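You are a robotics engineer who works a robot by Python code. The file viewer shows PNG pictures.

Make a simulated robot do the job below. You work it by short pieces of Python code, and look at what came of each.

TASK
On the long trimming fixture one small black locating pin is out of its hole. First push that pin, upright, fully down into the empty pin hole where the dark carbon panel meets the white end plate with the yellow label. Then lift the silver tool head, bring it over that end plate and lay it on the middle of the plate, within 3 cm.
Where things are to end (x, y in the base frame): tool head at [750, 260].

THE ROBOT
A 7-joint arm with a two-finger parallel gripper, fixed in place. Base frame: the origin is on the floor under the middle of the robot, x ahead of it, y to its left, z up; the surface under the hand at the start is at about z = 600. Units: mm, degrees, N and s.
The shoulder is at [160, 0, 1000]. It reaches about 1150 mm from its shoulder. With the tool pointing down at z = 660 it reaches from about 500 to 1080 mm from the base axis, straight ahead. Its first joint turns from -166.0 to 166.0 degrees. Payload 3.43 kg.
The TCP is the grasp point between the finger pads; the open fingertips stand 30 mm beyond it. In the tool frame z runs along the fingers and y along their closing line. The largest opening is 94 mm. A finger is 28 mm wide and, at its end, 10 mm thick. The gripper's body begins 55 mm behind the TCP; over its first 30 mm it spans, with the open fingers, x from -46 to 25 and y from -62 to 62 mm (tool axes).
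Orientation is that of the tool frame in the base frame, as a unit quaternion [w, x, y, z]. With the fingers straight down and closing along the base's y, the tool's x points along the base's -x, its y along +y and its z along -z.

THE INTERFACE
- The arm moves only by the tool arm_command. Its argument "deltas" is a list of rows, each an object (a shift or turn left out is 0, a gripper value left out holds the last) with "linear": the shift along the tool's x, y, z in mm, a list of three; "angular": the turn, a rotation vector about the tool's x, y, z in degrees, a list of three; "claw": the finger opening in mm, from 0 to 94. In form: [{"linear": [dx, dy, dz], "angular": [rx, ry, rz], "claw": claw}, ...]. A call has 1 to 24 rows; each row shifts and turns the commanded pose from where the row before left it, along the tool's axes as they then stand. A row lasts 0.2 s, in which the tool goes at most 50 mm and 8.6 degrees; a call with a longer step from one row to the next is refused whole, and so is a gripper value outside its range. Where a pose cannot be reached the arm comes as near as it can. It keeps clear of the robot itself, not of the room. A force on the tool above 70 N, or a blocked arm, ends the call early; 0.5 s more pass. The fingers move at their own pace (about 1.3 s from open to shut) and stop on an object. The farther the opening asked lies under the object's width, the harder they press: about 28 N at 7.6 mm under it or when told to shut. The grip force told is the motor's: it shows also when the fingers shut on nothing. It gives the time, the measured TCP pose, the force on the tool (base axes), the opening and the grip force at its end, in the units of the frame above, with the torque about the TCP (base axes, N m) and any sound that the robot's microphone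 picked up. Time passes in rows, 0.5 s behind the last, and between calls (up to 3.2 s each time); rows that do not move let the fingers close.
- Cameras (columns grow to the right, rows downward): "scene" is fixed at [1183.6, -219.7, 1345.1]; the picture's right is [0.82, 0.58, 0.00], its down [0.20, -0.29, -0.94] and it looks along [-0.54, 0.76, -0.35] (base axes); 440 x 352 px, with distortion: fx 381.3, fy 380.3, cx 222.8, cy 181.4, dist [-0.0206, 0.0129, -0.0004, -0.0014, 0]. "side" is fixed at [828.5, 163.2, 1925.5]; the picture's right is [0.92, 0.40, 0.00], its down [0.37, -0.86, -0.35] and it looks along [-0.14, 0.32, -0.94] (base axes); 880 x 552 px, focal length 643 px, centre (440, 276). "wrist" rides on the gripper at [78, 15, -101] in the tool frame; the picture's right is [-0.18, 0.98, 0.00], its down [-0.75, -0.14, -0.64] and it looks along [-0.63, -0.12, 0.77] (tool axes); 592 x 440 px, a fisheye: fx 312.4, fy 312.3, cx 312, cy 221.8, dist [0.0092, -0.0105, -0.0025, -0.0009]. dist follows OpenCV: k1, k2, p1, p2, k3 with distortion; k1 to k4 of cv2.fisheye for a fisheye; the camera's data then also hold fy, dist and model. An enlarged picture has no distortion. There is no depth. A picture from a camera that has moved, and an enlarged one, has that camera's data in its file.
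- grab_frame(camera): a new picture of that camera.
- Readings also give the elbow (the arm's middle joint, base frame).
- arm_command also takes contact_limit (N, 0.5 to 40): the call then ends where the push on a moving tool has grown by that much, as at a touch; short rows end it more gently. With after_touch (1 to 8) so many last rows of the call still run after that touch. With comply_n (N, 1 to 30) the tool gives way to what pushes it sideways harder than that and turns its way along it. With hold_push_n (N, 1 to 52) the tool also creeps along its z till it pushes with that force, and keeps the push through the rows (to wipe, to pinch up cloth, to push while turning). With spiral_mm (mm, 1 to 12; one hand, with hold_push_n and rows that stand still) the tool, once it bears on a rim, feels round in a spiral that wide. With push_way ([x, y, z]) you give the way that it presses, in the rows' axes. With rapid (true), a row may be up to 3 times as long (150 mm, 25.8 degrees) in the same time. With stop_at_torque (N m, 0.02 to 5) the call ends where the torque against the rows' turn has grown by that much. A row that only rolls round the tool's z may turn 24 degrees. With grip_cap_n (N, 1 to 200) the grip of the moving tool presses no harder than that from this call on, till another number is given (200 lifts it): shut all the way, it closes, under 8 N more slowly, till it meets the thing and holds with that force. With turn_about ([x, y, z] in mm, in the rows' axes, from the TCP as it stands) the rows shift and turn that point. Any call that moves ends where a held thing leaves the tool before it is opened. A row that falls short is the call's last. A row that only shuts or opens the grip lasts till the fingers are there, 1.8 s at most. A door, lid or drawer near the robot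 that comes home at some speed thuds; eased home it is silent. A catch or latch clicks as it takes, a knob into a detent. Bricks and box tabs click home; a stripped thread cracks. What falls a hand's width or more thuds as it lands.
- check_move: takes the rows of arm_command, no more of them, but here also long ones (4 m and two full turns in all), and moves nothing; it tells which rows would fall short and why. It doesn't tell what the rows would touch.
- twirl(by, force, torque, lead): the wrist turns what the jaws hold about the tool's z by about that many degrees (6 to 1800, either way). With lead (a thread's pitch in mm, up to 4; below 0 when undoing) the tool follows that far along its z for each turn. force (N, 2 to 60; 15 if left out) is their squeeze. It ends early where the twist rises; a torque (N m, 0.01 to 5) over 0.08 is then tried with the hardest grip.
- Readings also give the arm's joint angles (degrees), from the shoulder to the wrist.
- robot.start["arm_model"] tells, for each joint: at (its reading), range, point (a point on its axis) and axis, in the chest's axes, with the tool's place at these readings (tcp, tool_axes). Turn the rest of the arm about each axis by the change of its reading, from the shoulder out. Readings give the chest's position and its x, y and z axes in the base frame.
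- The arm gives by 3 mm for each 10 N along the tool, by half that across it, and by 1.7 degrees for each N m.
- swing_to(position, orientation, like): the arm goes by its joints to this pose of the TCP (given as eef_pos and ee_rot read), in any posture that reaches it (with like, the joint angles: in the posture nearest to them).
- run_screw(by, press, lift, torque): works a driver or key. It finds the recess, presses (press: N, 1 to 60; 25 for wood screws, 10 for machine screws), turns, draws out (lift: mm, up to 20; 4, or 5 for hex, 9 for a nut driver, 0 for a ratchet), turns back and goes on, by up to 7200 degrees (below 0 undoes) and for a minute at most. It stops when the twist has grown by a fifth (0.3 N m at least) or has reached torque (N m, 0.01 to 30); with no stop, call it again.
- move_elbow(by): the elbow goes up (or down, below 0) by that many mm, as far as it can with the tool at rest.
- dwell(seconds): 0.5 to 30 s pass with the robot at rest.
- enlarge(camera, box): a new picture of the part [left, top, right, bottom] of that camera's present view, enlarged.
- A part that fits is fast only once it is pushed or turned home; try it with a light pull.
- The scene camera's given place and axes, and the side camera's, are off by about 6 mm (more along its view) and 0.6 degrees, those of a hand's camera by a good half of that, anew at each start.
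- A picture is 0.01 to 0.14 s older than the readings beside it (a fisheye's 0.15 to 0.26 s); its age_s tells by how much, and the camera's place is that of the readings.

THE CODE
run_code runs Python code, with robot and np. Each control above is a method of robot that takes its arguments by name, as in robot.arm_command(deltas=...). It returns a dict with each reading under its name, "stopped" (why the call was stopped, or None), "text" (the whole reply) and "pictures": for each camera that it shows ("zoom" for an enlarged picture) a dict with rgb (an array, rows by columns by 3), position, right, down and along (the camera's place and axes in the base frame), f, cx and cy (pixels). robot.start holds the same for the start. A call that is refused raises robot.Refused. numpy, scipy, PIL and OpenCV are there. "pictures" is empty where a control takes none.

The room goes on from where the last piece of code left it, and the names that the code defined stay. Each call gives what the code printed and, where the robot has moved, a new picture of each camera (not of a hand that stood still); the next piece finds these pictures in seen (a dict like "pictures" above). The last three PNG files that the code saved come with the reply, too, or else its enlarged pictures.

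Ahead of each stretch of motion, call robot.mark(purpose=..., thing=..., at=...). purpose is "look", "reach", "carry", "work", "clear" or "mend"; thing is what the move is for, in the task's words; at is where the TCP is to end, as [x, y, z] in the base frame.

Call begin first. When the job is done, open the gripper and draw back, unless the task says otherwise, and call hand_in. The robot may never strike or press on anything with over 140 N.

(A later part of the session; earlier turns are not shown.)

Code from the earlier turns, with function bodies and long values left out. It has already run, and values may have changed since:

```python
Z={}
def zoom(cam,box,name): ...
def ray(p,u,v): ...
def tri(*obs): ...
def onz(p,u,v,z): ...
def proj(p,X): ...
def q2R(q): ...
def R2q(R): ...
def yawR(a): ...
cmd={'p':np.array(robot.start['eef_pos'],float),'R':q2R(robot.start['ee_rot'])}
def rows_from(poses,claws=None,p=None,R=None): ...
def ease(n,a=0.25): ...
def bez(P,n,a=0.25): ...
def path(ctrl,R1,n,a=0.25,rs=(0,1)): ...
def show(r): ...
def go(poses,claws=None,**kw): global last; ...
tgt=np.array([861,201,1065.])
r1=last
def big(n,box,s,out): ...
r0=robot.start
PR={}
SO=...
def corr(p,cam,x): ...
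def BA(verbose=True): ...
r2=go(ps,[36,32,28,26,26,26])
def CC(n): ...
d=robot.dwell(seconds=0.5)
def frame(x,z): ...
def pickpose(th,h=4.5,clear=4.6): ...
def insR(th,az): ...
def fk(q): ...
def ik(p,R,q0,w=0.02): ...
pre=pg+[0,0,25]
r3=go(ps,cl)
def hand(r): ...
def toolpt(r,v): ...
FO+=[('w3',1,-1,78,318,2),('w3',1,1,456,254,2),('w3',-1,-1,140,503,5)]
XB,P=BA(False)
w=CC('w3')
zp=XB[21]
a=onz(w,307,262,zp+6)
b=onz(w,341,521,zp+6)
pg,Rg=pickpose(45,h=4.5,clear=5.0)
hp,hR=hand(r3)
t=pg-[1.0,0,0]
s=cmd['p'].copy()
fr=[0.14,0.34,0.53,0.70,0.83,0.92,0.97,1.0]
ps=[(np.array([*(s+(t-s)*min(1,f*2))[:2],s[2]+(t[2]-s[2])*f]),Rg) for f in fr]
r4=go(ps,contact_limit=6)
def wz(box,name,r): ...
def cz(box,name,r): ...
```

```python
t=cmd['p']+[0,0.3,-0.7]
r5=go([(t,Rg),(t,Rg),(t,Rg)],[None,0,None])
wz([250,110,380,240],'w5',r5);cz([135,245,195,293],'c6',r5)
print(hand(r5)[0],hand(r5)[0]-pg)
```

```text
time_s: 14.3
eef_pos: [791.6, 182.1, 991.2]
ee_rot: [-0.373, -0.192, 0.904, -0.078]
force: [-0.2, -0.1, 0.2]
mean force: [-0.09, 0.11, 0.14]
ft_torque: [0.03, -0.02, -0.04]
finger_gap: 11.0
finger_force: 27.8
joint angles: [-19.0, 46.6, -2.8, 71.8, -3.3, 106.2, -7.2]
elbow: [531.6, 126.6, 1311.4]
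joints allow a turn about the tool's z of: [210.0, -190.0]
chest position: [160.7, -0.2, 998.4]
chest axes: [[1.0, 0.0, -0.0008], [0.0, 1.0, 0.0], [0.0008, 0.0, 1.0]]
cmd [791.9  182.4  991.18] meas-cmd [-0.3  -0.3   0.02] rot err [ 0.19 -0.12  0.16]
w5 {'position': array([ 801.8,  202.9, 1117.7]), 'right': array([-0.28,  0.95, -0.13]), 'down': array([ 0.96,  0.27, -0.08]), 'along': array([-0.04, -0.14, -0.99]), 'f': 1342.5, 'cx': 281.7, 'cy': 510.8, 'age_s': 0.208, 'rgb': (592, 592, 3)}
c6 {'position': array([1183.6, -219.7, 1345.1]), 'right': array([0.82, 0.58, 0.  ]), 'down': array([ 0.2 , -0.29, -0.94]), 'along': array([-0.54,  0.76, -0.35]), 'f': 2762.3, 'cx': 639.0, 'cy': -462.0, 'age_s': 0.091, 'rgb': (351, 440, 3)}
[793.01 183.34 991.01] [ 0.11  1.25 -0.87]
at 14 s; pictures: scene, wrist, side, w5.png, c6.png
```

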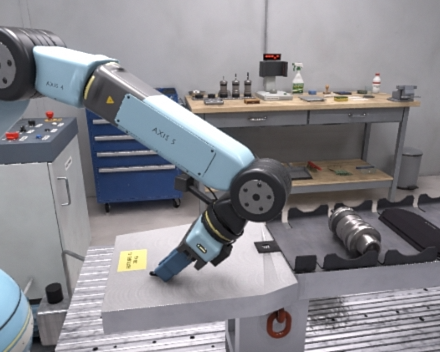

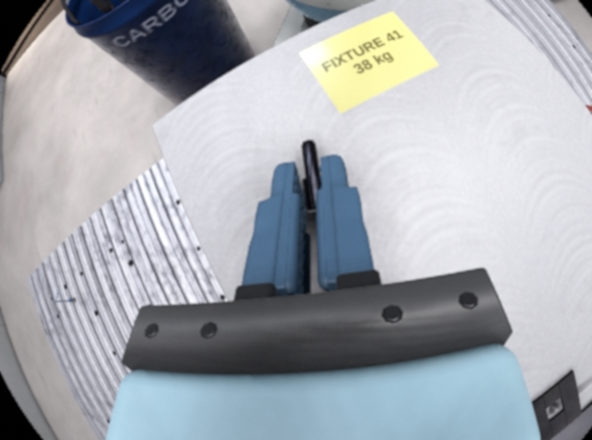

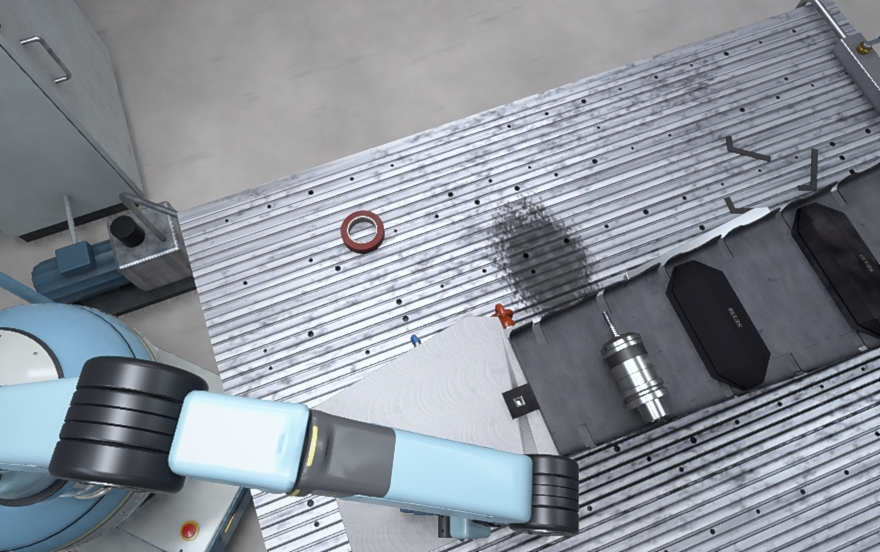

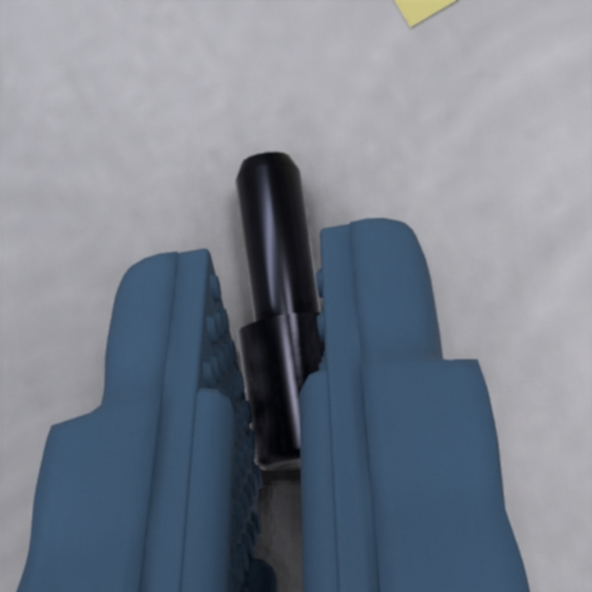

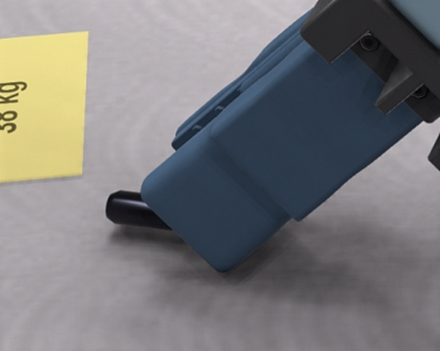

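```python
print('label w4',proj(CC('w4'),P['l3']),'seen 422,41;  w5',proj(CC('w5'),P['l3']),'seen 412,26')
hp,hR=hand(r5)
tip,e=tri((CC('w5'),264,154),(CC('c6'),111,205));print(tip,e)
tipT=hR.inv().apply(tip-hp);print('tip in tool',tipT)
def on_y0(p,r,u_,v_,y=0):
    o,dd=ray(p,u_,v_);hp,hR=hand(r);o=hR.inv().apply(o-hp);dd=hR.inv().apply(dd);return o+dd*(y-o[1])/dd[1]
print('scene on y=0',on_y0(CC('c6'),r5,111,205),on_y0(CC('c6'),r5,150,210))
print('wrist on z',[hR.inv().apply(onz(CC('w5'),*p,966.3)-hp) for p in ((264,154),(284,317),(300,462))])
hole=np.mean([P['d%d'%i] for i in range(4,8)],0);print('hole',hole)
Ri=insR(45,-30)
tipT0=np.array([tipT[0],0,tipT[2]])
above=np.array([hole[0],hole[1],962.5+14])-Ri.apply(tipT0)
print(above,np.degrees((Ri*Rg.inv()).magnitude()))
ps=path([cmd['p']+[0,0,75],above+[-15,-40,75],above+[0,0,45],above],Ri,22,a=0.25,rs=(0.06,0.94))
rows=rows_from(ps);print(max(np.linalg.norm(r['angular']) for r in rows),robot.check_move(deltas=rows)['text'])
print(np.array([min((p+R.apply(v))[2] for v in (tipT0,[14,0,30],[-14,0,30],[100,15,-95])) for p,R in ps]))
```

```text
label w4 [425.12  31.59] seen 422,41;  w5 [411.77  20.46] seen 412,26
[752.44 165.54 966.65] [0.06, 0.06]
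tip in tool [14.22  0.05 48.52]
scene on y=0 [14.18  0.   48.46] [ 7.12  0.   41.6 ]
wrist on z [array([14.1,  0. , 48.9]), array([ 0.01, -0.32, 34.87]), array([-12.27,  -0.81,  22.65])]
hole [867.66 367.48 961.92]
[ 846.65  379.61 1020.86] 101.79738847148462
6.425599080255176 every row is in reach
[ 962.16  968.24  977.36  987.49  997.64 1004.36 1008.96 1012.55 1015.35
 1017.48 1019.   1019.95 1020.26 1019.79 1018.31 1015.36 1010.28 1002.66
  993.72  984.69  978.6   976.5 ]
at 14 s; pictures: scene, wrist, side
```

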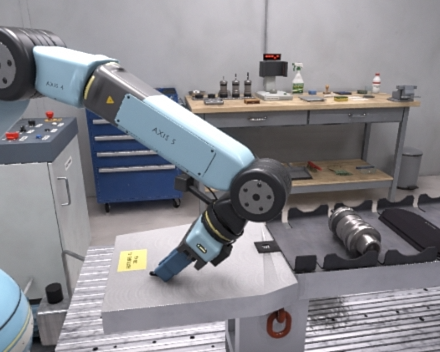

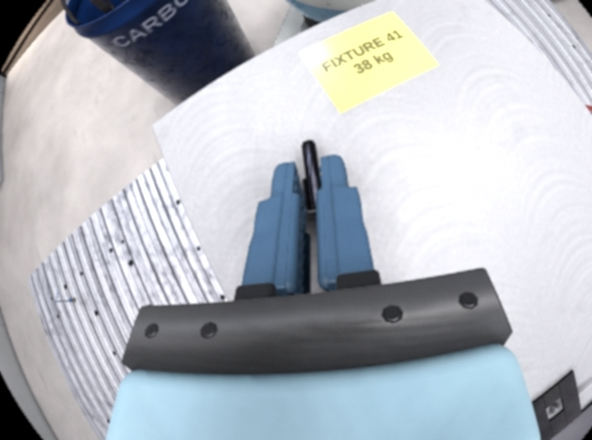

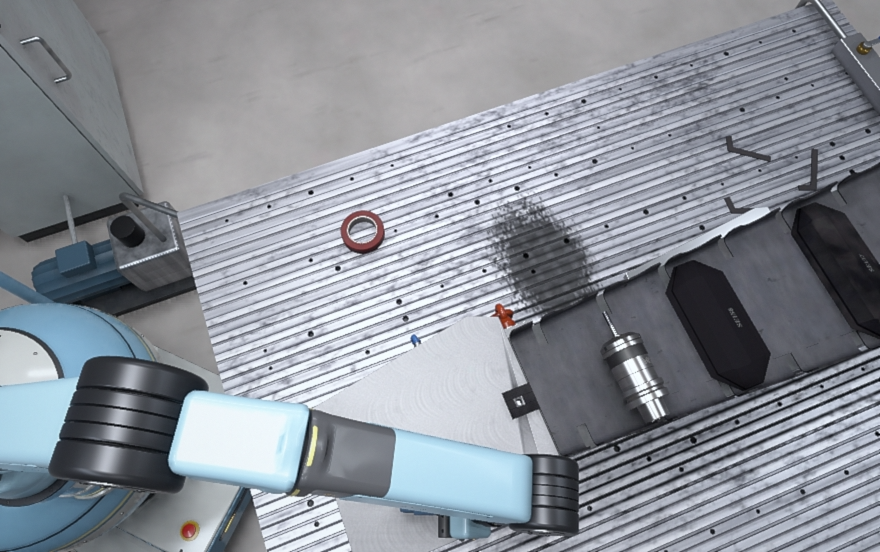

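```python
robot.mark(purpose='carry',thing='small black locating pin',at=list(above-[0,0,14]))
r6=go(ps)
wz([255,75,365,205],'w6',r6);cz([238,215,290,262],'c7',r6)
print(hand(r6)[0],hand(r6)[0]-cmd['p'])
```

```text
time_s: 19.2
eef_pos: [846.2, 379.6, 1022.0]
ee_rot: [0.368, 0.236, 0.894, -0.096]
force: [0.3, -0.7, 0.5]
ft_torque: [-0.03, -0.03, 0.02]
finger_gap: 11.0
finger_force: 28.2
joint angles: [-60.7, 40.1, -33.7, 87.6, -30.2, 41.8, 87.0]
elbow: [350.3, 290.2, 1355.8]
joints allow a turn about the tool's z of: [150.0, -280.0]
chest position: [160.5, -0.2, 998.4]
chest axes: [[1.0, 0.0, -0.0006], [0.0, 1.0, -0.0001], [0.0006, 0.0001, 1.0]]
cmd [ 846.65  379.61 1020.86] meas-cmd [-0.45 -0.01  1.14] rot err [0.24 0.19 0.47]
w6 {'position': array([ 746. ,  454.2, 1037.9]), 'right': array([0.6 , 0.79, 0.13]), 'down': array([ 0.  , -0.16,  0.99]), 'along': array([ 0.8 , -0.59, -0.1 ]), 'f': 1289.0, 'cx': 305.0, 'cy': 661.5, 'age_s': 0.231, 'rgb': (592, 592, 3)}
c7 {'position': array([1183.6, -219.7, 1345.1]), 'right': array([0.82, 0.58, 0.  ]), 'down': array([ 0.2 , -0.29, -0.94]), 'along': array([-0.54,  0.76, -0.35]), 'f': 2831.0, 'cx': -86.6, 'cy': -250.6, 'age_s': 0.08, 'rgb': (351, 440, 3)}
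[ 848.66  378.76 1021.19] [ 2.01 -0.85  0.33]
at 19 s; pictures: scene, wrist, side, w6.png, c7.png
```

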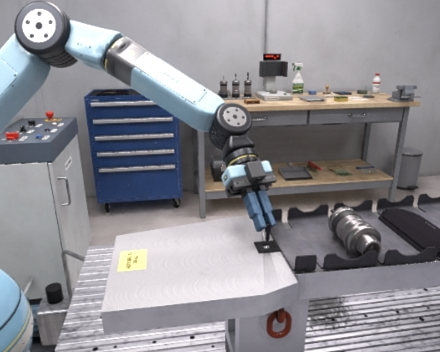

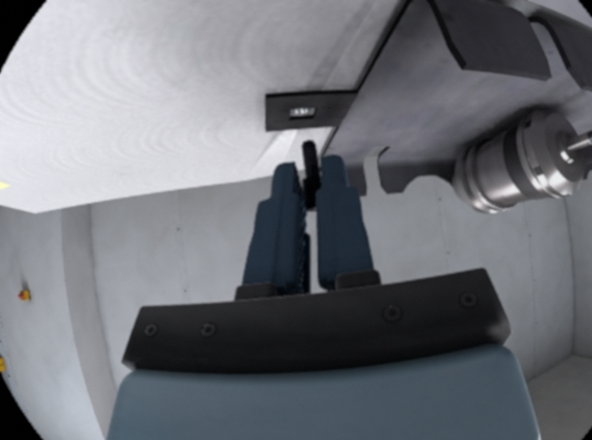

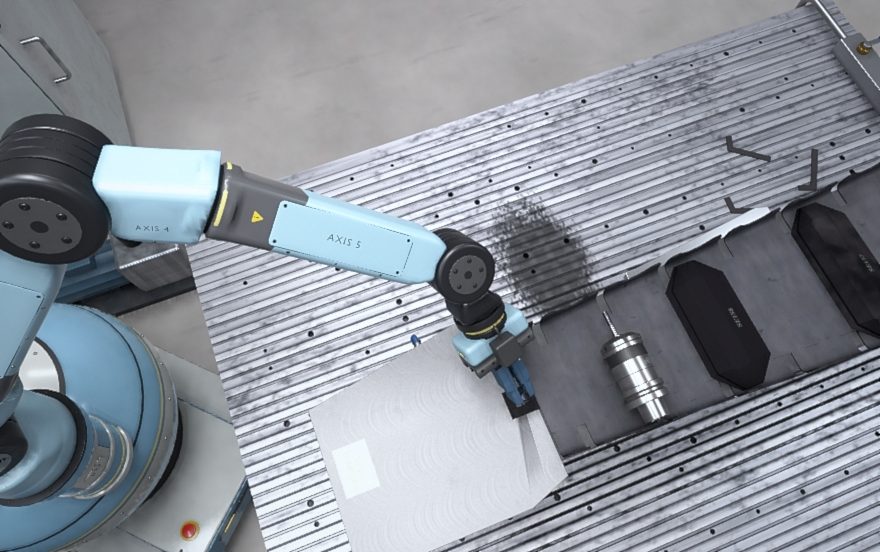

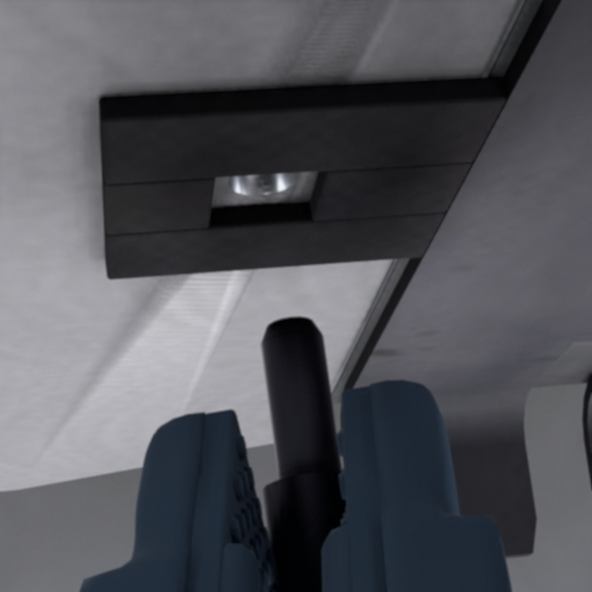

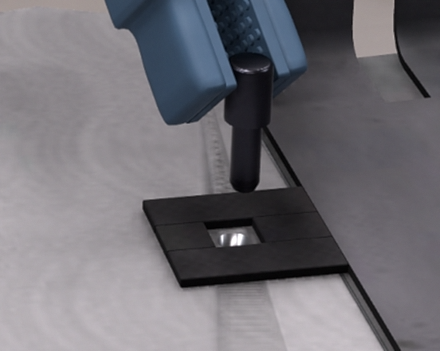

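```python
wz([258,82,362,170],'w6b',r6);cz([247,218,283,258],'c7b',r6)
big('c7b',(0,0,440,351),2,'a.png')
zoom('side',[490,370,550,425],'s6');PR['s6']=('side',r6)
```

```text
w6b {'position': array([ 746. ,  454.2, 1037.9]), 'right': array([0.6 , 0.79, 0.13]), 'down': array([ 0.  , -0.16,  0.99]), 'along': array([ 0.8 , -0.59, -0.1 ]), 'f': 1644.0, 'cx': 307.6, 'cy': 832.0, 'age_s': 0.231, 'rgb': (592, 592, 3)}
c7b {'position': array([1183.6, -219.7, 1345.1]), 'right': array([0.82, 0.58, 0.  ]), 'down': array([ 0.2 , -0.29, -0.94]), 'along': array([-0.54,  0.76, -0.35]), 'f': 3327.4, 'cx': -149.2, 'cy': -320.8, 'age_s': 0.08, 'rgb': (351, 440, 3)}
s6 {'position': array([ 828.5,  163.2, 1925.5]), 'right': array([0.92, 0.4 , 0.  ]), 'down': array([ 0.37, -0.86, -0.35]), 'along': array([-0.14,  0.32, -0.94]), 'f': 6453.6, 'cx': -362.9, 'cy': -943.4, 'age_s': 0.11, 'rgb': (552, 880, 3)}
at 19 s; pictures: c7b.png, a.png, s6.png
```

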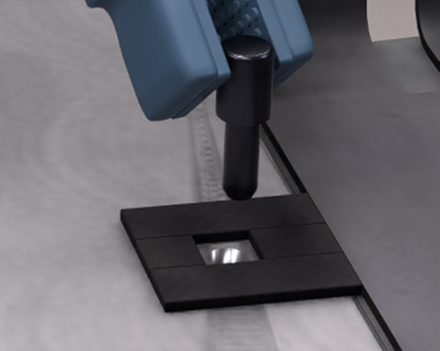

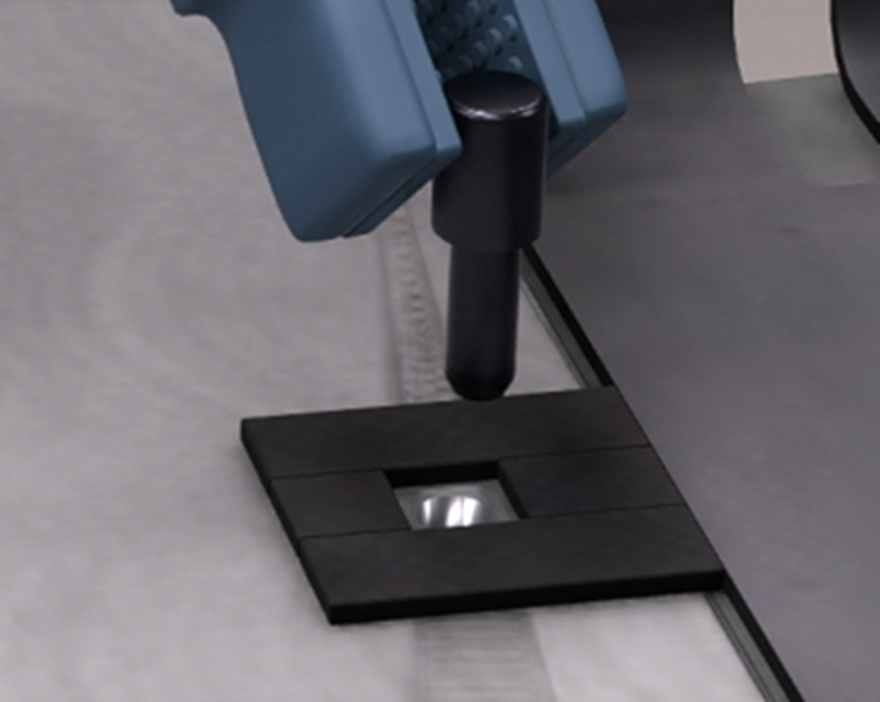

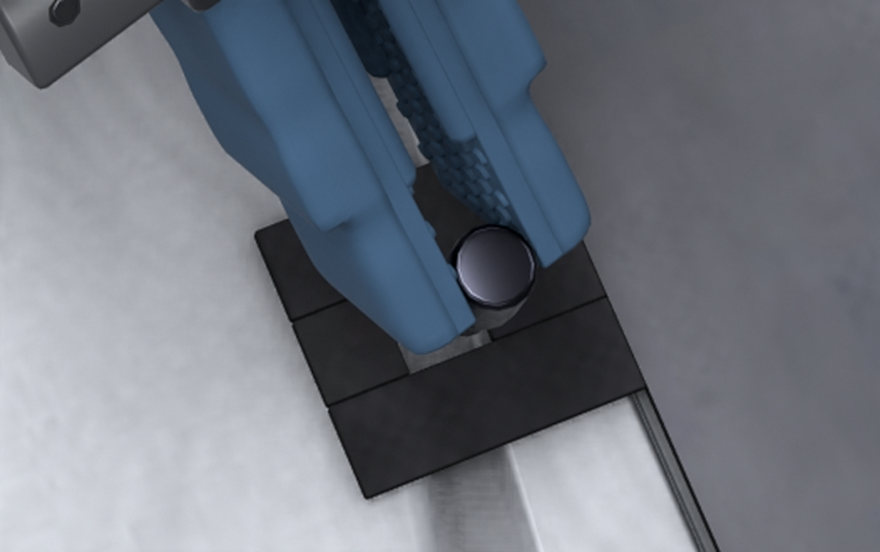

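```python
def local(n,pts):
    p=CC(n);e=np.array([np.array(uv)-proj(p,P[k]) for k,uv in pts.items()]);print(n,e.round(1).tolist())
    q=dict(p);q['cx']+=e[:,0].mean();q['cy']+=e[:,1].mean();return q
cw=local('w6',{'d0':(102,118),'d1':(507,98),'d2':(423,257),'d3':(108,278),'d4':(215,177),'d5':(319,171),'d6':(312,221),'d7':(210,228)})
cs=local('s6',{'d0':(255,233),'d2':(646,388),'d3':(366,498),'d6':(492,340),'d7':(410,374)})
cc=local('c7b',{'d0':(121,210),'d1':(307,193),'d2':(362,285),'d3':(166,303),'d4':(193,235),'d5':(249,230),'d6':(260,259),'d7':(206,265)})
top,e1=tri((cs,495.5,265.5),(cc,248,47.5));tip,e2=tri((cw,291,320),(cc,240,194))
sh,e3=tri((cw,308,479),(cc,243.5,114))
print('top',top-hole,e1,'shoulder',sh-hole,e3,'tip',tip-hole,e2,np.linalg.norm(top-tip))
hp,hR=hand(r6);print('by hand',hp+hR.apply(tipT)-hole,hR.apply([.707,0,.707]))
```

```text
w6 [[-0.5, -1.8], [-3.9, 2.4], [-1.1, 1.1], [-0.2, -0.8], [-4.2, 0.3], [-10.0, 1.2], [2.6, 2.1], [1.9, 1.6]]
s6 [[0.6, -0.9], [0.3, -0.1], [-0.3, 0.0], [2.9, -1.4], [2.2, -0.7]]
c7b [[1.1, 0.7], [-0.2, 1.3], [-0.7, 0.8], [0.5, 0.5], [0.8, 0.6], [0.5, 0.6], [-2.2, 0.5], [0.6, 0.9]]
top [ 3.48 -0.76 51.52] [0.19, 0.19] shoulder [ 3.08 -1.06 34.94] [0.33, 0.33] tip [ 2.89 -0.46 14.68] [0.07, 0.07] 36.84481721522995
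by hand [ 1.96 -0.61 14.81] [-0.  0. -1.]
at 19 s; pictures: none, as the robot has not moved
```

```python
sc=local('s_hole',{'d0':(185,183),'d1':(562,33),'d2':(722,396),'d3':(338,547)})
h1=onz(sc,430.75,296.5,hole[2]);h2=onz(sc,428,300,hole[2]-2.5);print(h1,h2,hole)
HC=(h1+h2)/2;HC[2]=hole[2]
mid=0.7*tip+0.3*top
dlt=np.array([HC[0]-mid[0],HC[1]-mid[1],hole[2]+1.0-tip[2]]);print(dlt)
s=cmd['p'].copy()
ps=[(s+dlt*np.array([a,a,b]),Ri) for a,b in ((.4,.15),(.8,.45),(1,.75),(1,.93),(1,1))]
robot.mark(purpose='carry',thing='small black locating pin',at=list(s+dlt))
r7=go(ps,contact_limit=4)
wz([262,100,362,200],'w7',r7);cz([247,218,283,258],'c8',r7)
zoom('side',[490,370,550,425],'s7');PR['s7']=('side',r7)
print(hand(r7)[0],hand(r7)[0]-cmd['p'])
```

```text
s_hole [[0.2, -0.6], [-0.8, 0.3], [-0.8, 0.3], [-0.6, 0.3]]
[867.9  367.52 961.92] [867.88 367.58 959.42] [867.66 367.48 961.92]
[ -2.84   0.62 -13.68]
time_s: 20.5
eef_pos: [842.7, 378.6, 1008.8]
ee_rot: [0.368, 0.236, 0.894, -0.096]
force: [-0.2, -0.7, 0.2]
ft_torque: [0.03, 0.0, -0.01]
finger_gap: 11.0
finger_force: 28.2
joint angles: [-61.3, 40.7, -34.1, 88.8, -30.5, 40.6, 88.2]
elbow: [352.1, 298.8, 1353.1]
joints allow a turn about the tool's z of: [150.0, -280.0]
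chest position: [160.5, -0.2, 998.4]
chest axes: [[1.0, 0.0, -0.0006], [0.0, 1.0, -0.0001], [0.0006, 0.0001, 1.0]]
cmd [ 843.81  380.23 1007.19] meas-cmd [-1.11 -1.63  1.61] rot err [0.24 0.19 0.47]
w7 {'position': array([ 741.7,  454.6, 1025.4]), 'right': array([0.6 , 0.79, 0.13]), 'down': array([ 0.  , -0.16,  0.99]), 'along': array([ 0.8 , -0.59, -0.1 ]), 'f': 1718.7, 'cx': 295.8, 'cy': 711.6, 'age_s': 0.216, 'rgb': (592, 592, 3)}
c8 {'position': array([1183.6, -219.7, 1345.1]), 'right': array([0.82, 0.58, 0.  ]), 'down': array([ 0.2 , -0.29, -0.94]), 'along': array([-0.54,  0.76, -0.35]), 'f': 3327.4, 'cx': -149.2, 'cy': -320.8, 'age_s': 0.099, 'rgb': (351, 440, 3)}
s7 {'position': array([ 828.5,  163.2, 1925.5]), 'right': array([0.92, 0.4 , 0.  ]), 'down': array([ 0.37, -0.86, -0.35]), 'along': array([-0.14,  0.32, -0.94]), 'f': 6453.6, 'cx': -362.9, 'cy': -943.4, 'age_s': 0.061, 'rgb': (552, 880, 3)}
[ 844.26  379.04 1008.65] [ 0.45 -1.2   1.46]
at 21 s; pictures: scene, wrist, side, w7.png, c8.png, s7.png
```

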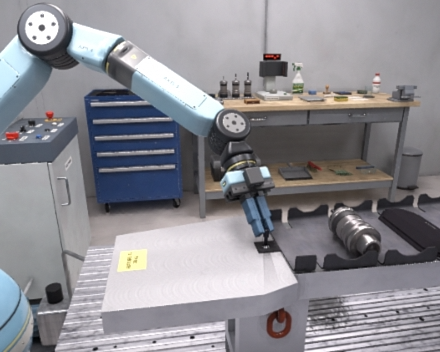

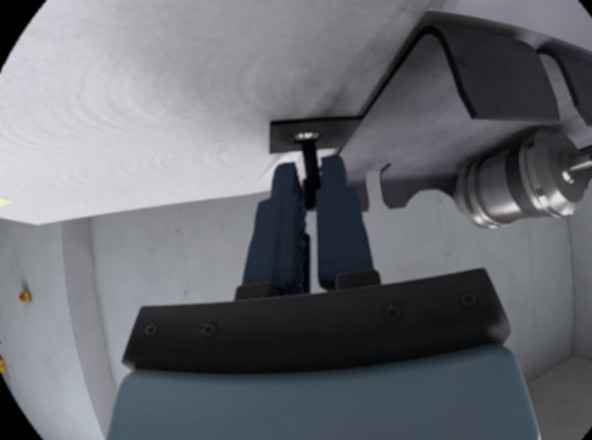

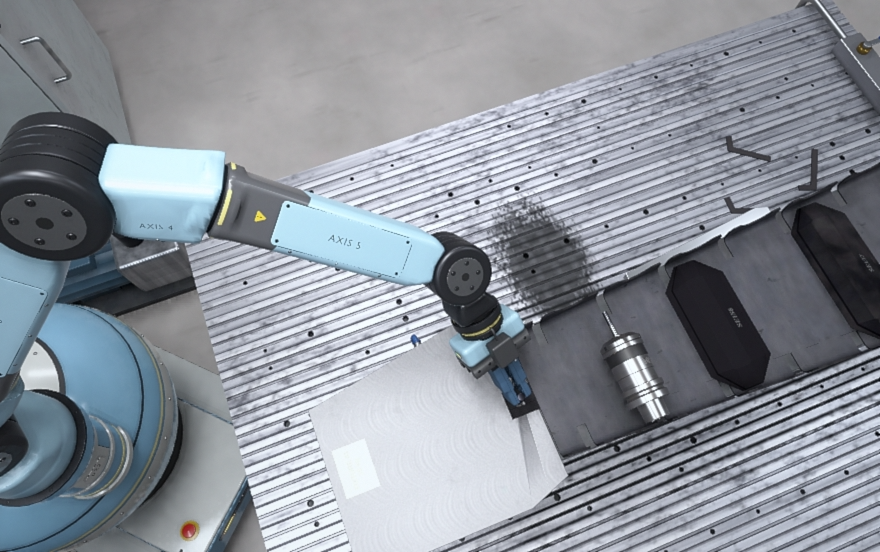

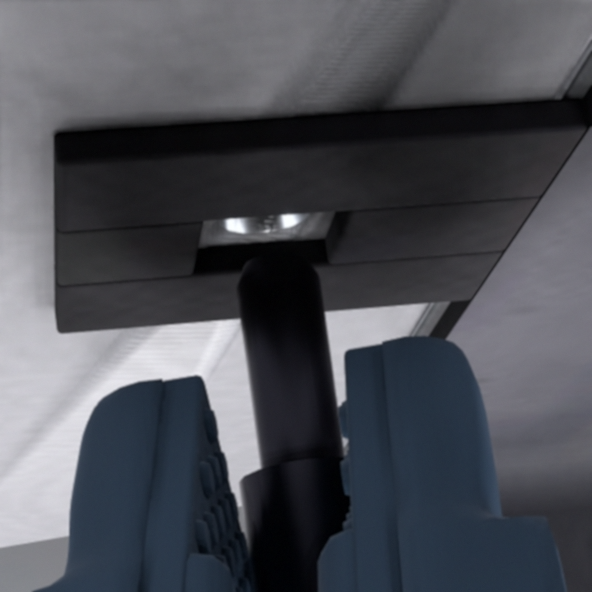

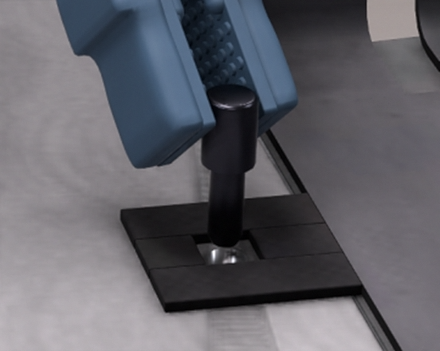

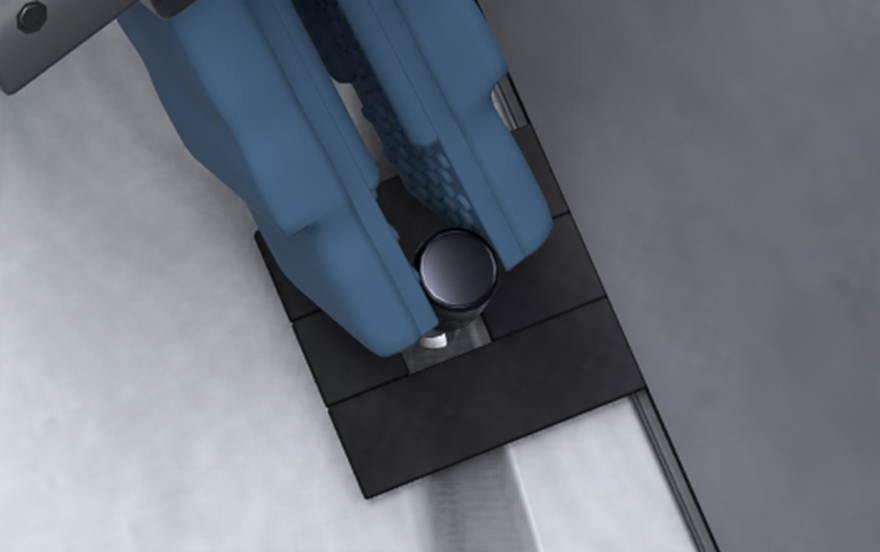

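```python
cw=local('w7',{'d0':(57,164),'d1':(590,126),'d2':(470,300),'d3':(59,333)})
top,e1=tri((cs,458.5,269),(cc,232.5,96));tip,e2=tri((cw,276,256),(cc,225,241))
sh,e3=tri((cw,299,471),(cc,228.5,161))
print('top',top-HC,e1,'shoulder',sh-HC,e3,'tip',tip-HC,e2,np.linalg.norm(top-tip))
print('hole mouth in w7',proj(cw,HC-[0,0,2.5]),'seen 266,219')
```

```text
w7 [[-23.9, 6.9], [-23.5, 8.9], [-20.3, 7.5], [-17.5, 5.1]]
top [-0.6  -0.37 38.2 ] [0.37, 0.37] shoulder [-0.56 -0.04 21.95] [0.21, 0.21] tip [-0.72  0.54  1.36] [0.5, 0.5] 36.850636647472705
hole mouth in w7 [265.64 218.4 ] seen 266,219
at 21 s; pictures: none, as the robot has not moved
```

```python
s=cmd['p'].copy()
dz=[1.2,2.5,3.8,5.2,6.8,8.6,10.4,12,13.0]
ps=[(s+np.array([0.5,-0.1,-z]),Ri) for z in dz]
robot.mark(purpose='work',thing='small black locating pin into the empty pin hole',at=list(ps[-1][0]))
r8=go(ps,contact_limit=7)
wz([262,100,362,200],'w8',r8);cz([247,218,283,258],'c9',r8)
zoom('side',[490,370,550,425],'s8');PR['s8']=('side',r8)
print(hand(r8)[0],hand(r8)[0]-cmd['p'])
```

```text
time_s: 22.7
eef_pos: [843.6, 379.1, 996.0]
ee_rot: [0.368, 0.236, 0.894, -0.096]
force: [0.3, 0.1, 0.4]
ft_torque: [0.03, -0.02, 0.0]
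finger_gap: 11.0
finger_force: 27.9
joint angles: [-61.3, 41.7, -34.2, 89.2, -30.5, 39.6, 89.0]
elbow: [351.5, 300.5, 1350.2]
joints allow a turn about the tool's z of: [150.0, -280.0]
chest position: [160.5, -0.2, 998.4]
chest axes: [[1.0, 0.0, -0.0006], [0.0, 1.0, -0.0001], [0.0006, 0.0001, 1.0]]
cmd [844.31 380.13 994.19] meas-cmd [-0.71 -1.03  1.81] rot err [0.24 0.19 0.47]
w8 {'position': array([ 741.4,  455.3, 1012.1]), 'right': array([0.6 , 0.79, 0.13]), 'down': array([ 0.  , -0.16,  0.99]), 'along': array([ 0.8 , -0.59, -0.1 ]), 'f': 1718.7, 'cx': 295.8, 'cy': 711.6, 'age_s': 0.235, 'rgb': (592, 592, 3)}
c9 {'position': array([1183.6, -219.7, 1345.1]), 'right': array([0.82, 0.58, 0.  ]), 'down': array([ 0.2 , -0.29, -0.94]), 'along': array([-0.54,  0.76, -0.35]), 'f': 3327.4, 'cx': -149.2, 'cy': -320.8, 'age_s': 0.118, 'rgb': (351, 440, 3)}
s8 {'position': array([ 828.5,  163.2, 1925.5]), 'right': array([0.92, 0.4 , 0.  ]), 'down': array([ 0.37, -0.86, -0.35]), 'along': array([-0.14,  0.32, -0.94]), 'f': 6453.6, 'cx': -362.9, 'cy': -943.4, 'age_s': 0.08, 'rgb': (552, 880, 3)}
[843.94 379.71 995.33] [-0.37 -0.42  1.14]
at 23 s; pictures: scene, wrist, side, w8.png, c9.png, s8.png
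```

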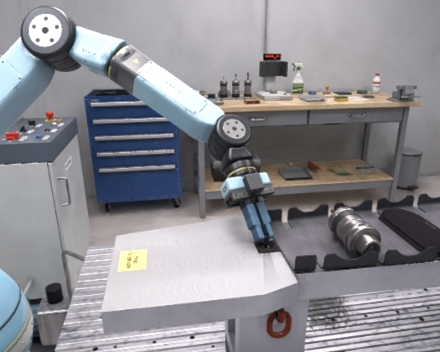

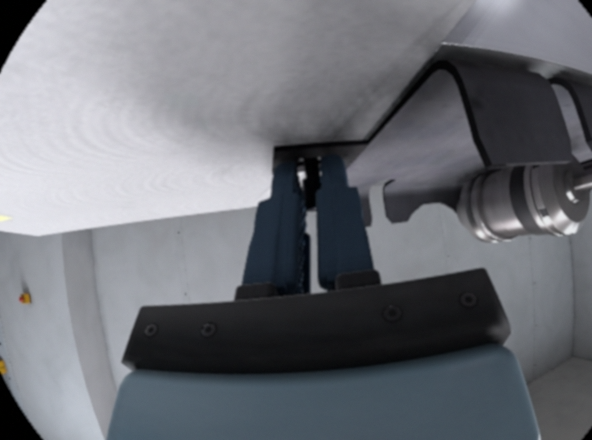

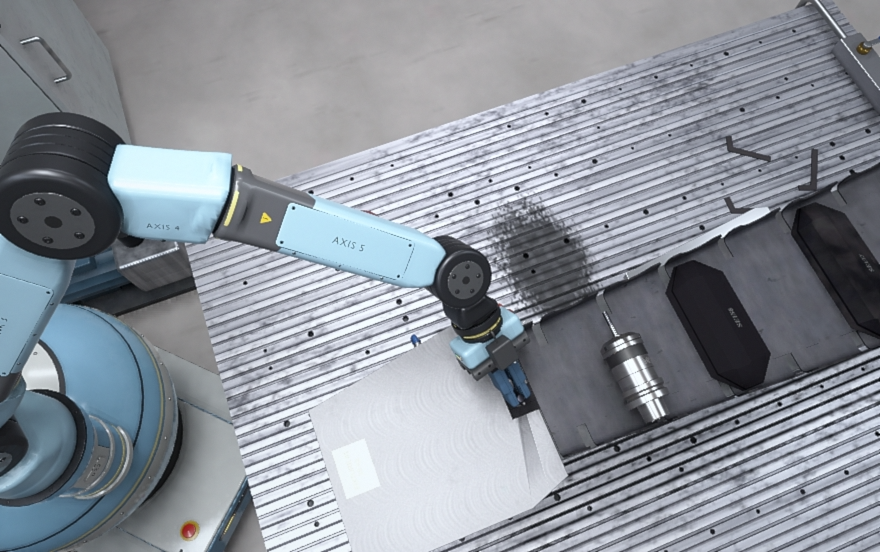

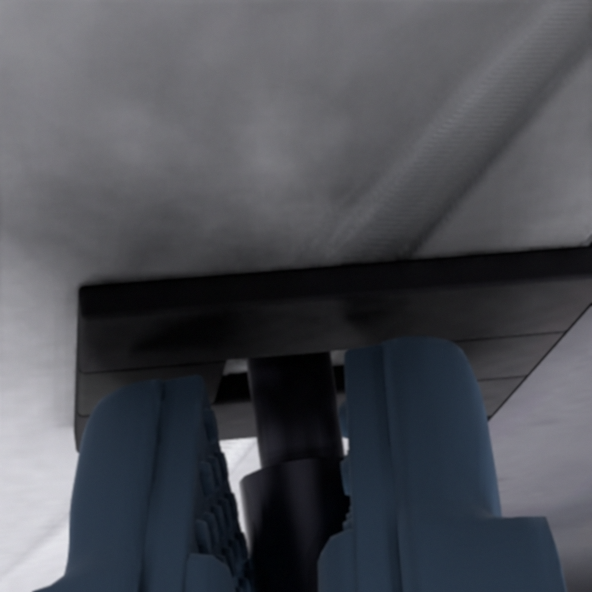

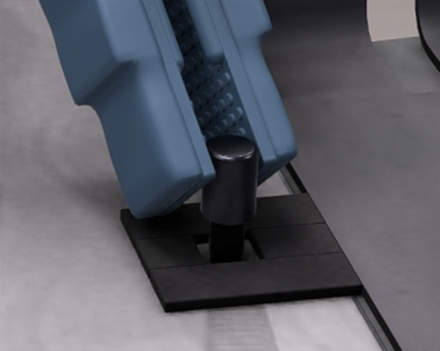

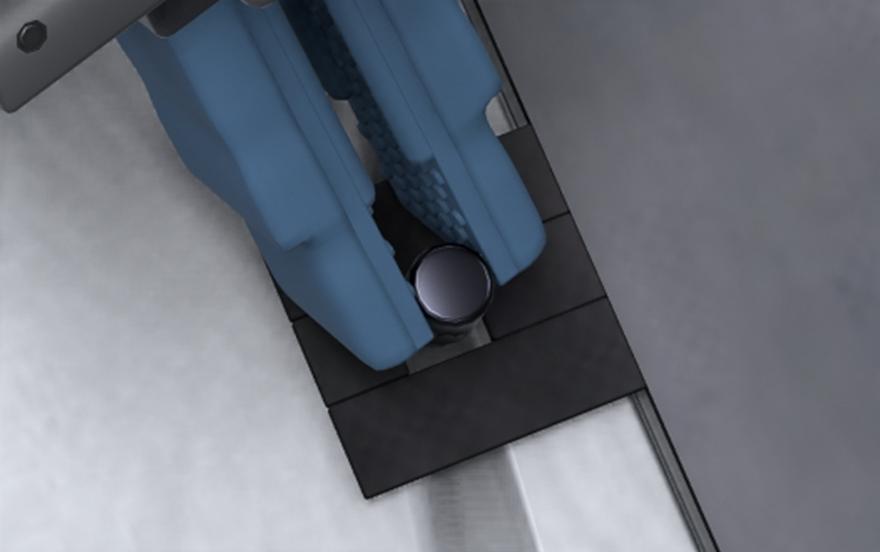

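```python
print('top',tri((cs,453,283.5),(cc,232.5,148))[0]-HC)
robot.mark(purpose='clear',thing='small black locating pin',at=list(cmd['p']))
r9=go([(cmd['p'],Ri)],[28])
wz([262,100,362,200],'w9',r9);cz([247,218,283,258],'c10',r9)
zoom('side',[490,370,550,425],'s9');PR['s9']=('side',r9)
```

```text
top [-0.16  0.11 25.13]
time_s: 23.4
eef_pos: [843.4, 378.7, 995.9]
ee_rot: [0.368, 0.24, 0.893, -0.099]
force: [0.7, -0.1, 0.2]
mean force: [0.44, -0.15, -0.1]
ft_torque: [-0.01, -0.02, 0.02]
finger_gap: 27.9
finger_force: 0.0
joint angles: [-61.3, 41.8, -34.3, 89.0, -30.3, 40.0, 89.2]
elbow: [350.8, 305.1, 1346.0]
joints allow a turn about the tool's z of: [150.0, -280.0]
chest position: [160.5, -0.2, 998.4]
chest axes: [[1.0, 0.0, -0.0006], [0.0, 1.0, -0.0001], [0.0006, 0.0001, 1.0]]
cmd [844.31 380.13 994.19] meas-cmd [-0.91 -1.43  1.71] rot err [ 0.09  0.18 -0.09]
w9 {'position': array([ 741.3,  455.8, 1012.6]), 'right': array([0.61, 0.78, 0.13]), 'down': array([-0.  , -0.16,  0.99]), 'along': array([ 0.8, -0.6, -0.1]), 'f': 1718.7, 'cx': 295.8, 'cy': 711.6, 'age_s': 0.219, 'rgb': (592, 592, 3)}
c10 {'position': array([1183.6, -219.7, 1345.1]), 'right': array([0.82, 0.58, 0.  ]), 'down': array([ 0.2 , -0.29, -0.94]), 'along': array([-0.54,  0.76, -0.35]), 'f': 3327.4, 'cx': -149.2, 'cy': -320.8, 'age_s': 0.069, 'rgb': (351, 440, 3)}
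s9 {'position': array([ 828.5,  163.2, 1925.5]), 'right': array([0.92, 0.4 , 0.  ]), 'down': array([ 0.37, -0.86, -0.35]), 'along': array([-0.14,  0.32, -0.94]), 'f': 6453.6, 'cx': -362.9, 'cy': -943.4, 'age_s': 0.098, 'rgb': (552, 880, 3)}
at 23 s; pictures: scene, wrist, side, w9.png, c10.png, s9.png
```

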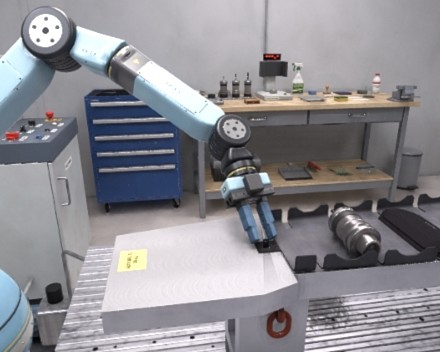

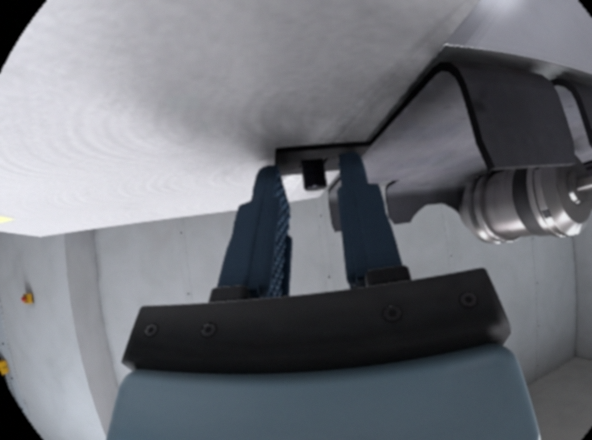

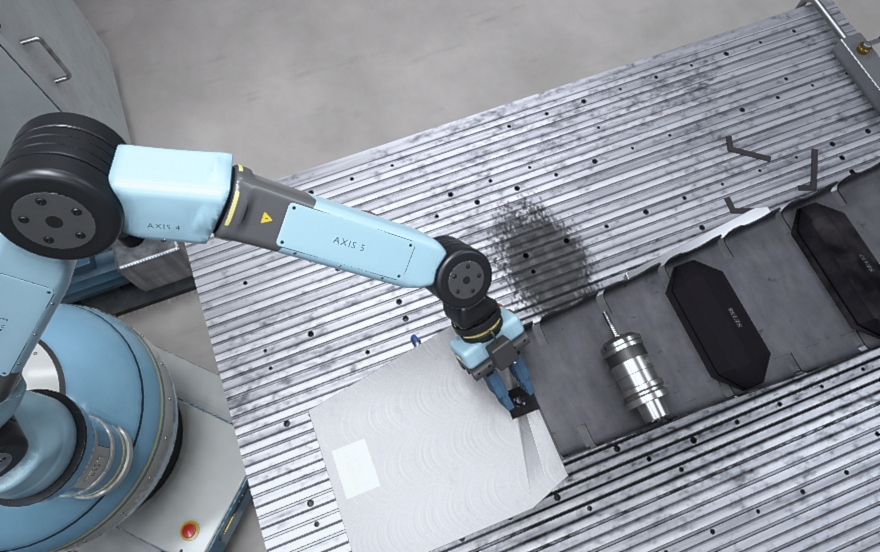

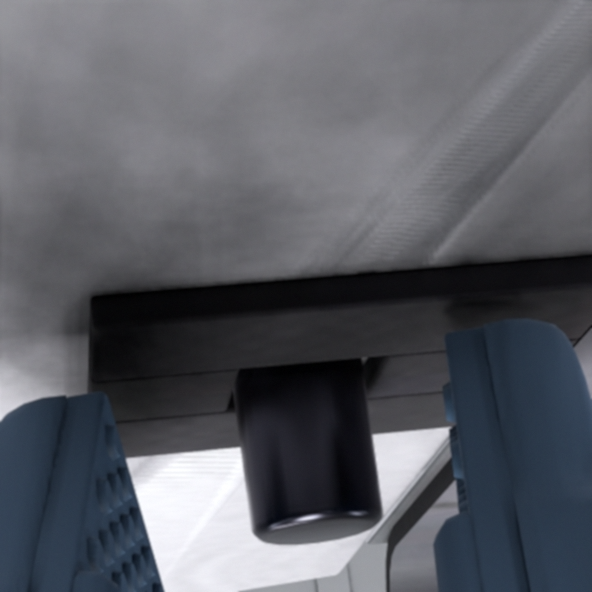

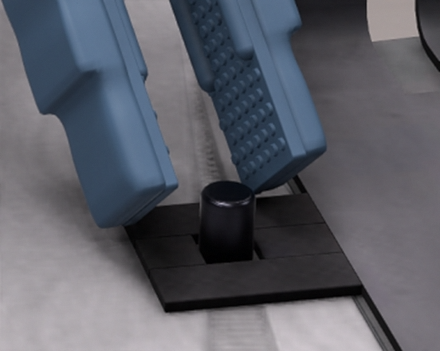

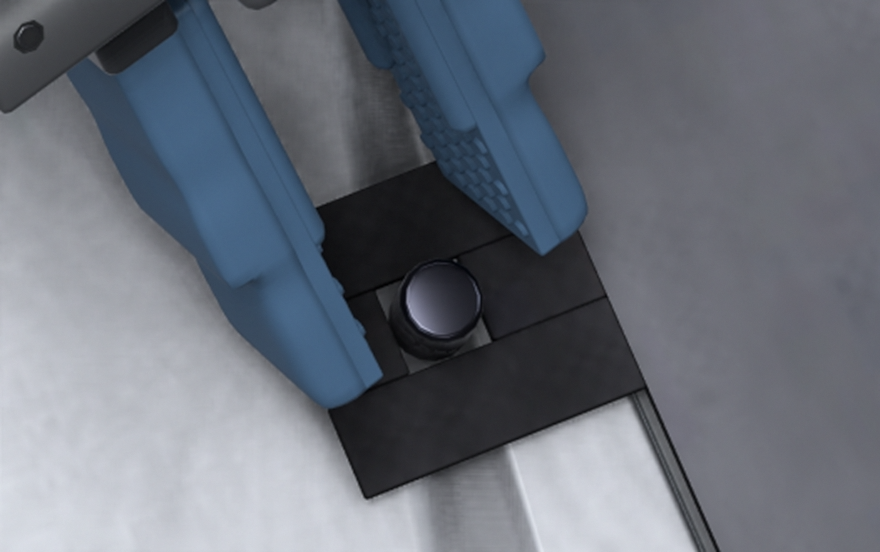

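```python
top,e=tri((cs,443.5,300),(cc,227.5,192.5));print(top,top-HC,e,'plate',XB[21])
Rv=yawR(-45)
over=np.array([top[0]-0.5,top[1]+0.5,top[2]+30+8])
ps=path([cmd['p']+[0,0,35],over+[0,0,18],over],Rv,10,a=0.3,rs=(0.1,0.95))
cl=[None]*4+[0]+[None]*5
rows=rows_from(ps,cl);print(max(np.linalg.norm(r['angular']) for r in rows),robot.check_move(deltas=rows)['text'])
print(np.array([min((p+R.apply(v))[2] for v in ([14,0,30],[-14,0,30])) for p,R in ps])-top[2])
```

```text
[867.55 367.07 976.05] [-0.34 -0.48 14.13] [0.12, 0.12] plate 960.285621055663
7.117857174736654 every row is in reach
[-11.21  -6.59  -1.07   4.87  10.57  15.1   16.52  13.54   9.77   8.  ]
at 23 s; pictures: scene, wrist, side
```

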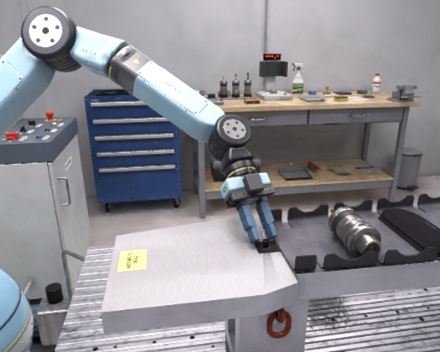

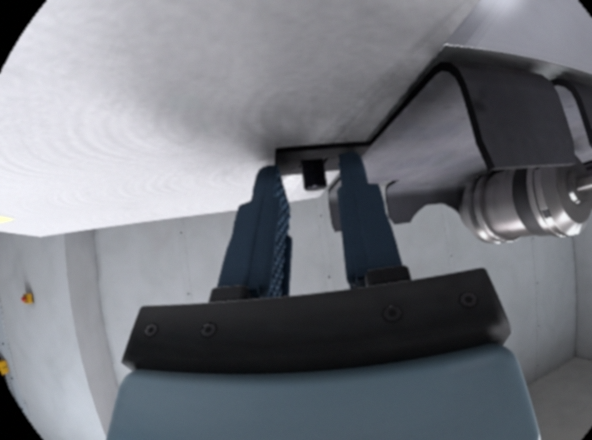

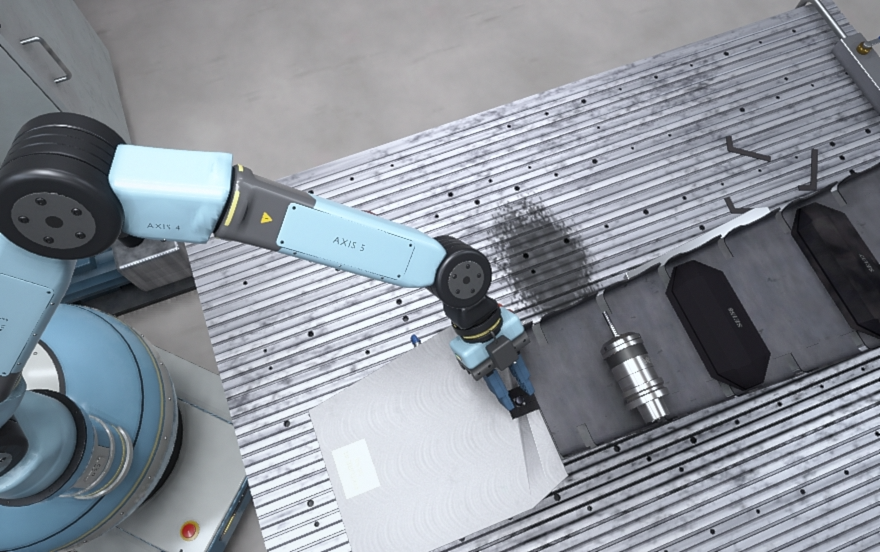

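```python
robot.mark(purpose='reach',thing='small black locating pin',at=list(over))
cl=[None]*5+[0]+[None]*4
r10=go(ps,cl)
s=cmd['p'].copy()
ps=[(s-[0,0,z],Rv) for z in (2.5,5,6.5,8,9.2,10.4,11.6,12.8)]
robot.mark(purpose='work',thing='small black locating pin, pushed fully down',at=list(over-[0,0,8]))
r11=go(ps,contact_limit=8)
wz([262,100,362,200],'w11',r11);cz([247,218,283,258],'c11',r11)
print(hand(r11)[0],hand(r11)[0]-cmd['p'])
```

```text
time_s: 25.9
eef_pos: [865.3, 366.8, 1017.2]
ee_rot: [-0.001, 0.383, 0.924, 0.002]
force: [0.5, 1.0, -0.1]
ft_torque: [0.02, -0.03, -0.02]
finger_gap: 0.0
finger_force: 22.0
joint angles: [-33.0, 42.5, -10.0, 68.8, 7.5, 69.3, 67.9]
elbow: [474.7, 193.5, 1338.4]
joints allow a turn about the tool's z of: [120.0, -270.0]
chest position: [160.6, -0.2, 998.4]
chest axes: [[1.0, 0.0, -0.0007], [0.0, 1.0, -0.0001], [0.0007, 0.0001, 1.0]]
cmd [ 867.05  367.57 1014.05] meas-cmd [-1.75 -0.77  3.15] rot err [ 0.26  0.02 -0.03]
time_s: 28.1
eef_pos: [865.4, 368.3, 1007.0]
ee_rot: [-0.001, 0.383, 0.924, 0.002]
force: [0.1, 0.1, 3.1]
ft_torque: [-0.05, -0.03, 0.02]
finger_gap: 0.0
finger_force: 21.5
joint angles: [-33.0, 42.9, -10.0, 69.1, 7.5, 68.5, 67.9]
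elbow: [474.7, 195.9, 1336.0]
joints allow a turn about the tool's z of: [120.0, -270.0]
chest position: [160.5, -0.3, 998.4]
chest axes: [[1.0, 0.0, -0.0006], [0.0, 1.0, 0.0], [0.0006, 0.0, 1.0]]
stopped in row 8: the force on the tool changed by as much as was asked; the commanded pose now lies on the row's line, as far along as the tool got
cmd [ 865.4  368.3 1007. ] meas-cmd [0. 0. 0.] rot err [0. 0. 0.]
w11 {'position': array([ 822.2,  433.8, 1106.2]), 'right': array([0.82, 0.57, 0.  ]), 'down': array([ 0.43, -0.63,  0.64]), 'along': array([ 0.36, -0.53, -0.77]), 'f': 1718.7, 'cx': 295.8, 'cy': 711.6, 'age_s': 0.228, 'rgb': (592, 592, 3)}
c11 {'position': array([1183.6, -219.7, 1345.1]), 'right': array([0.82, 0.58, 0.  ]), 'down': array([ 0.2 , -0.29, -0.94]), 'along': array([-0.54,  0.76, -0.35]), 'f': 3327.4, 'cx': -149.2, 'cy': -320.8, 'age_s': 0.078, 'rgb': (351, 440, 3)}
[ 866.92  368.42 1005.03] [ 1.52  0.12 -1.97]
at 28 s; pictures: scene, wrist, side, w11.png, c11.png
```

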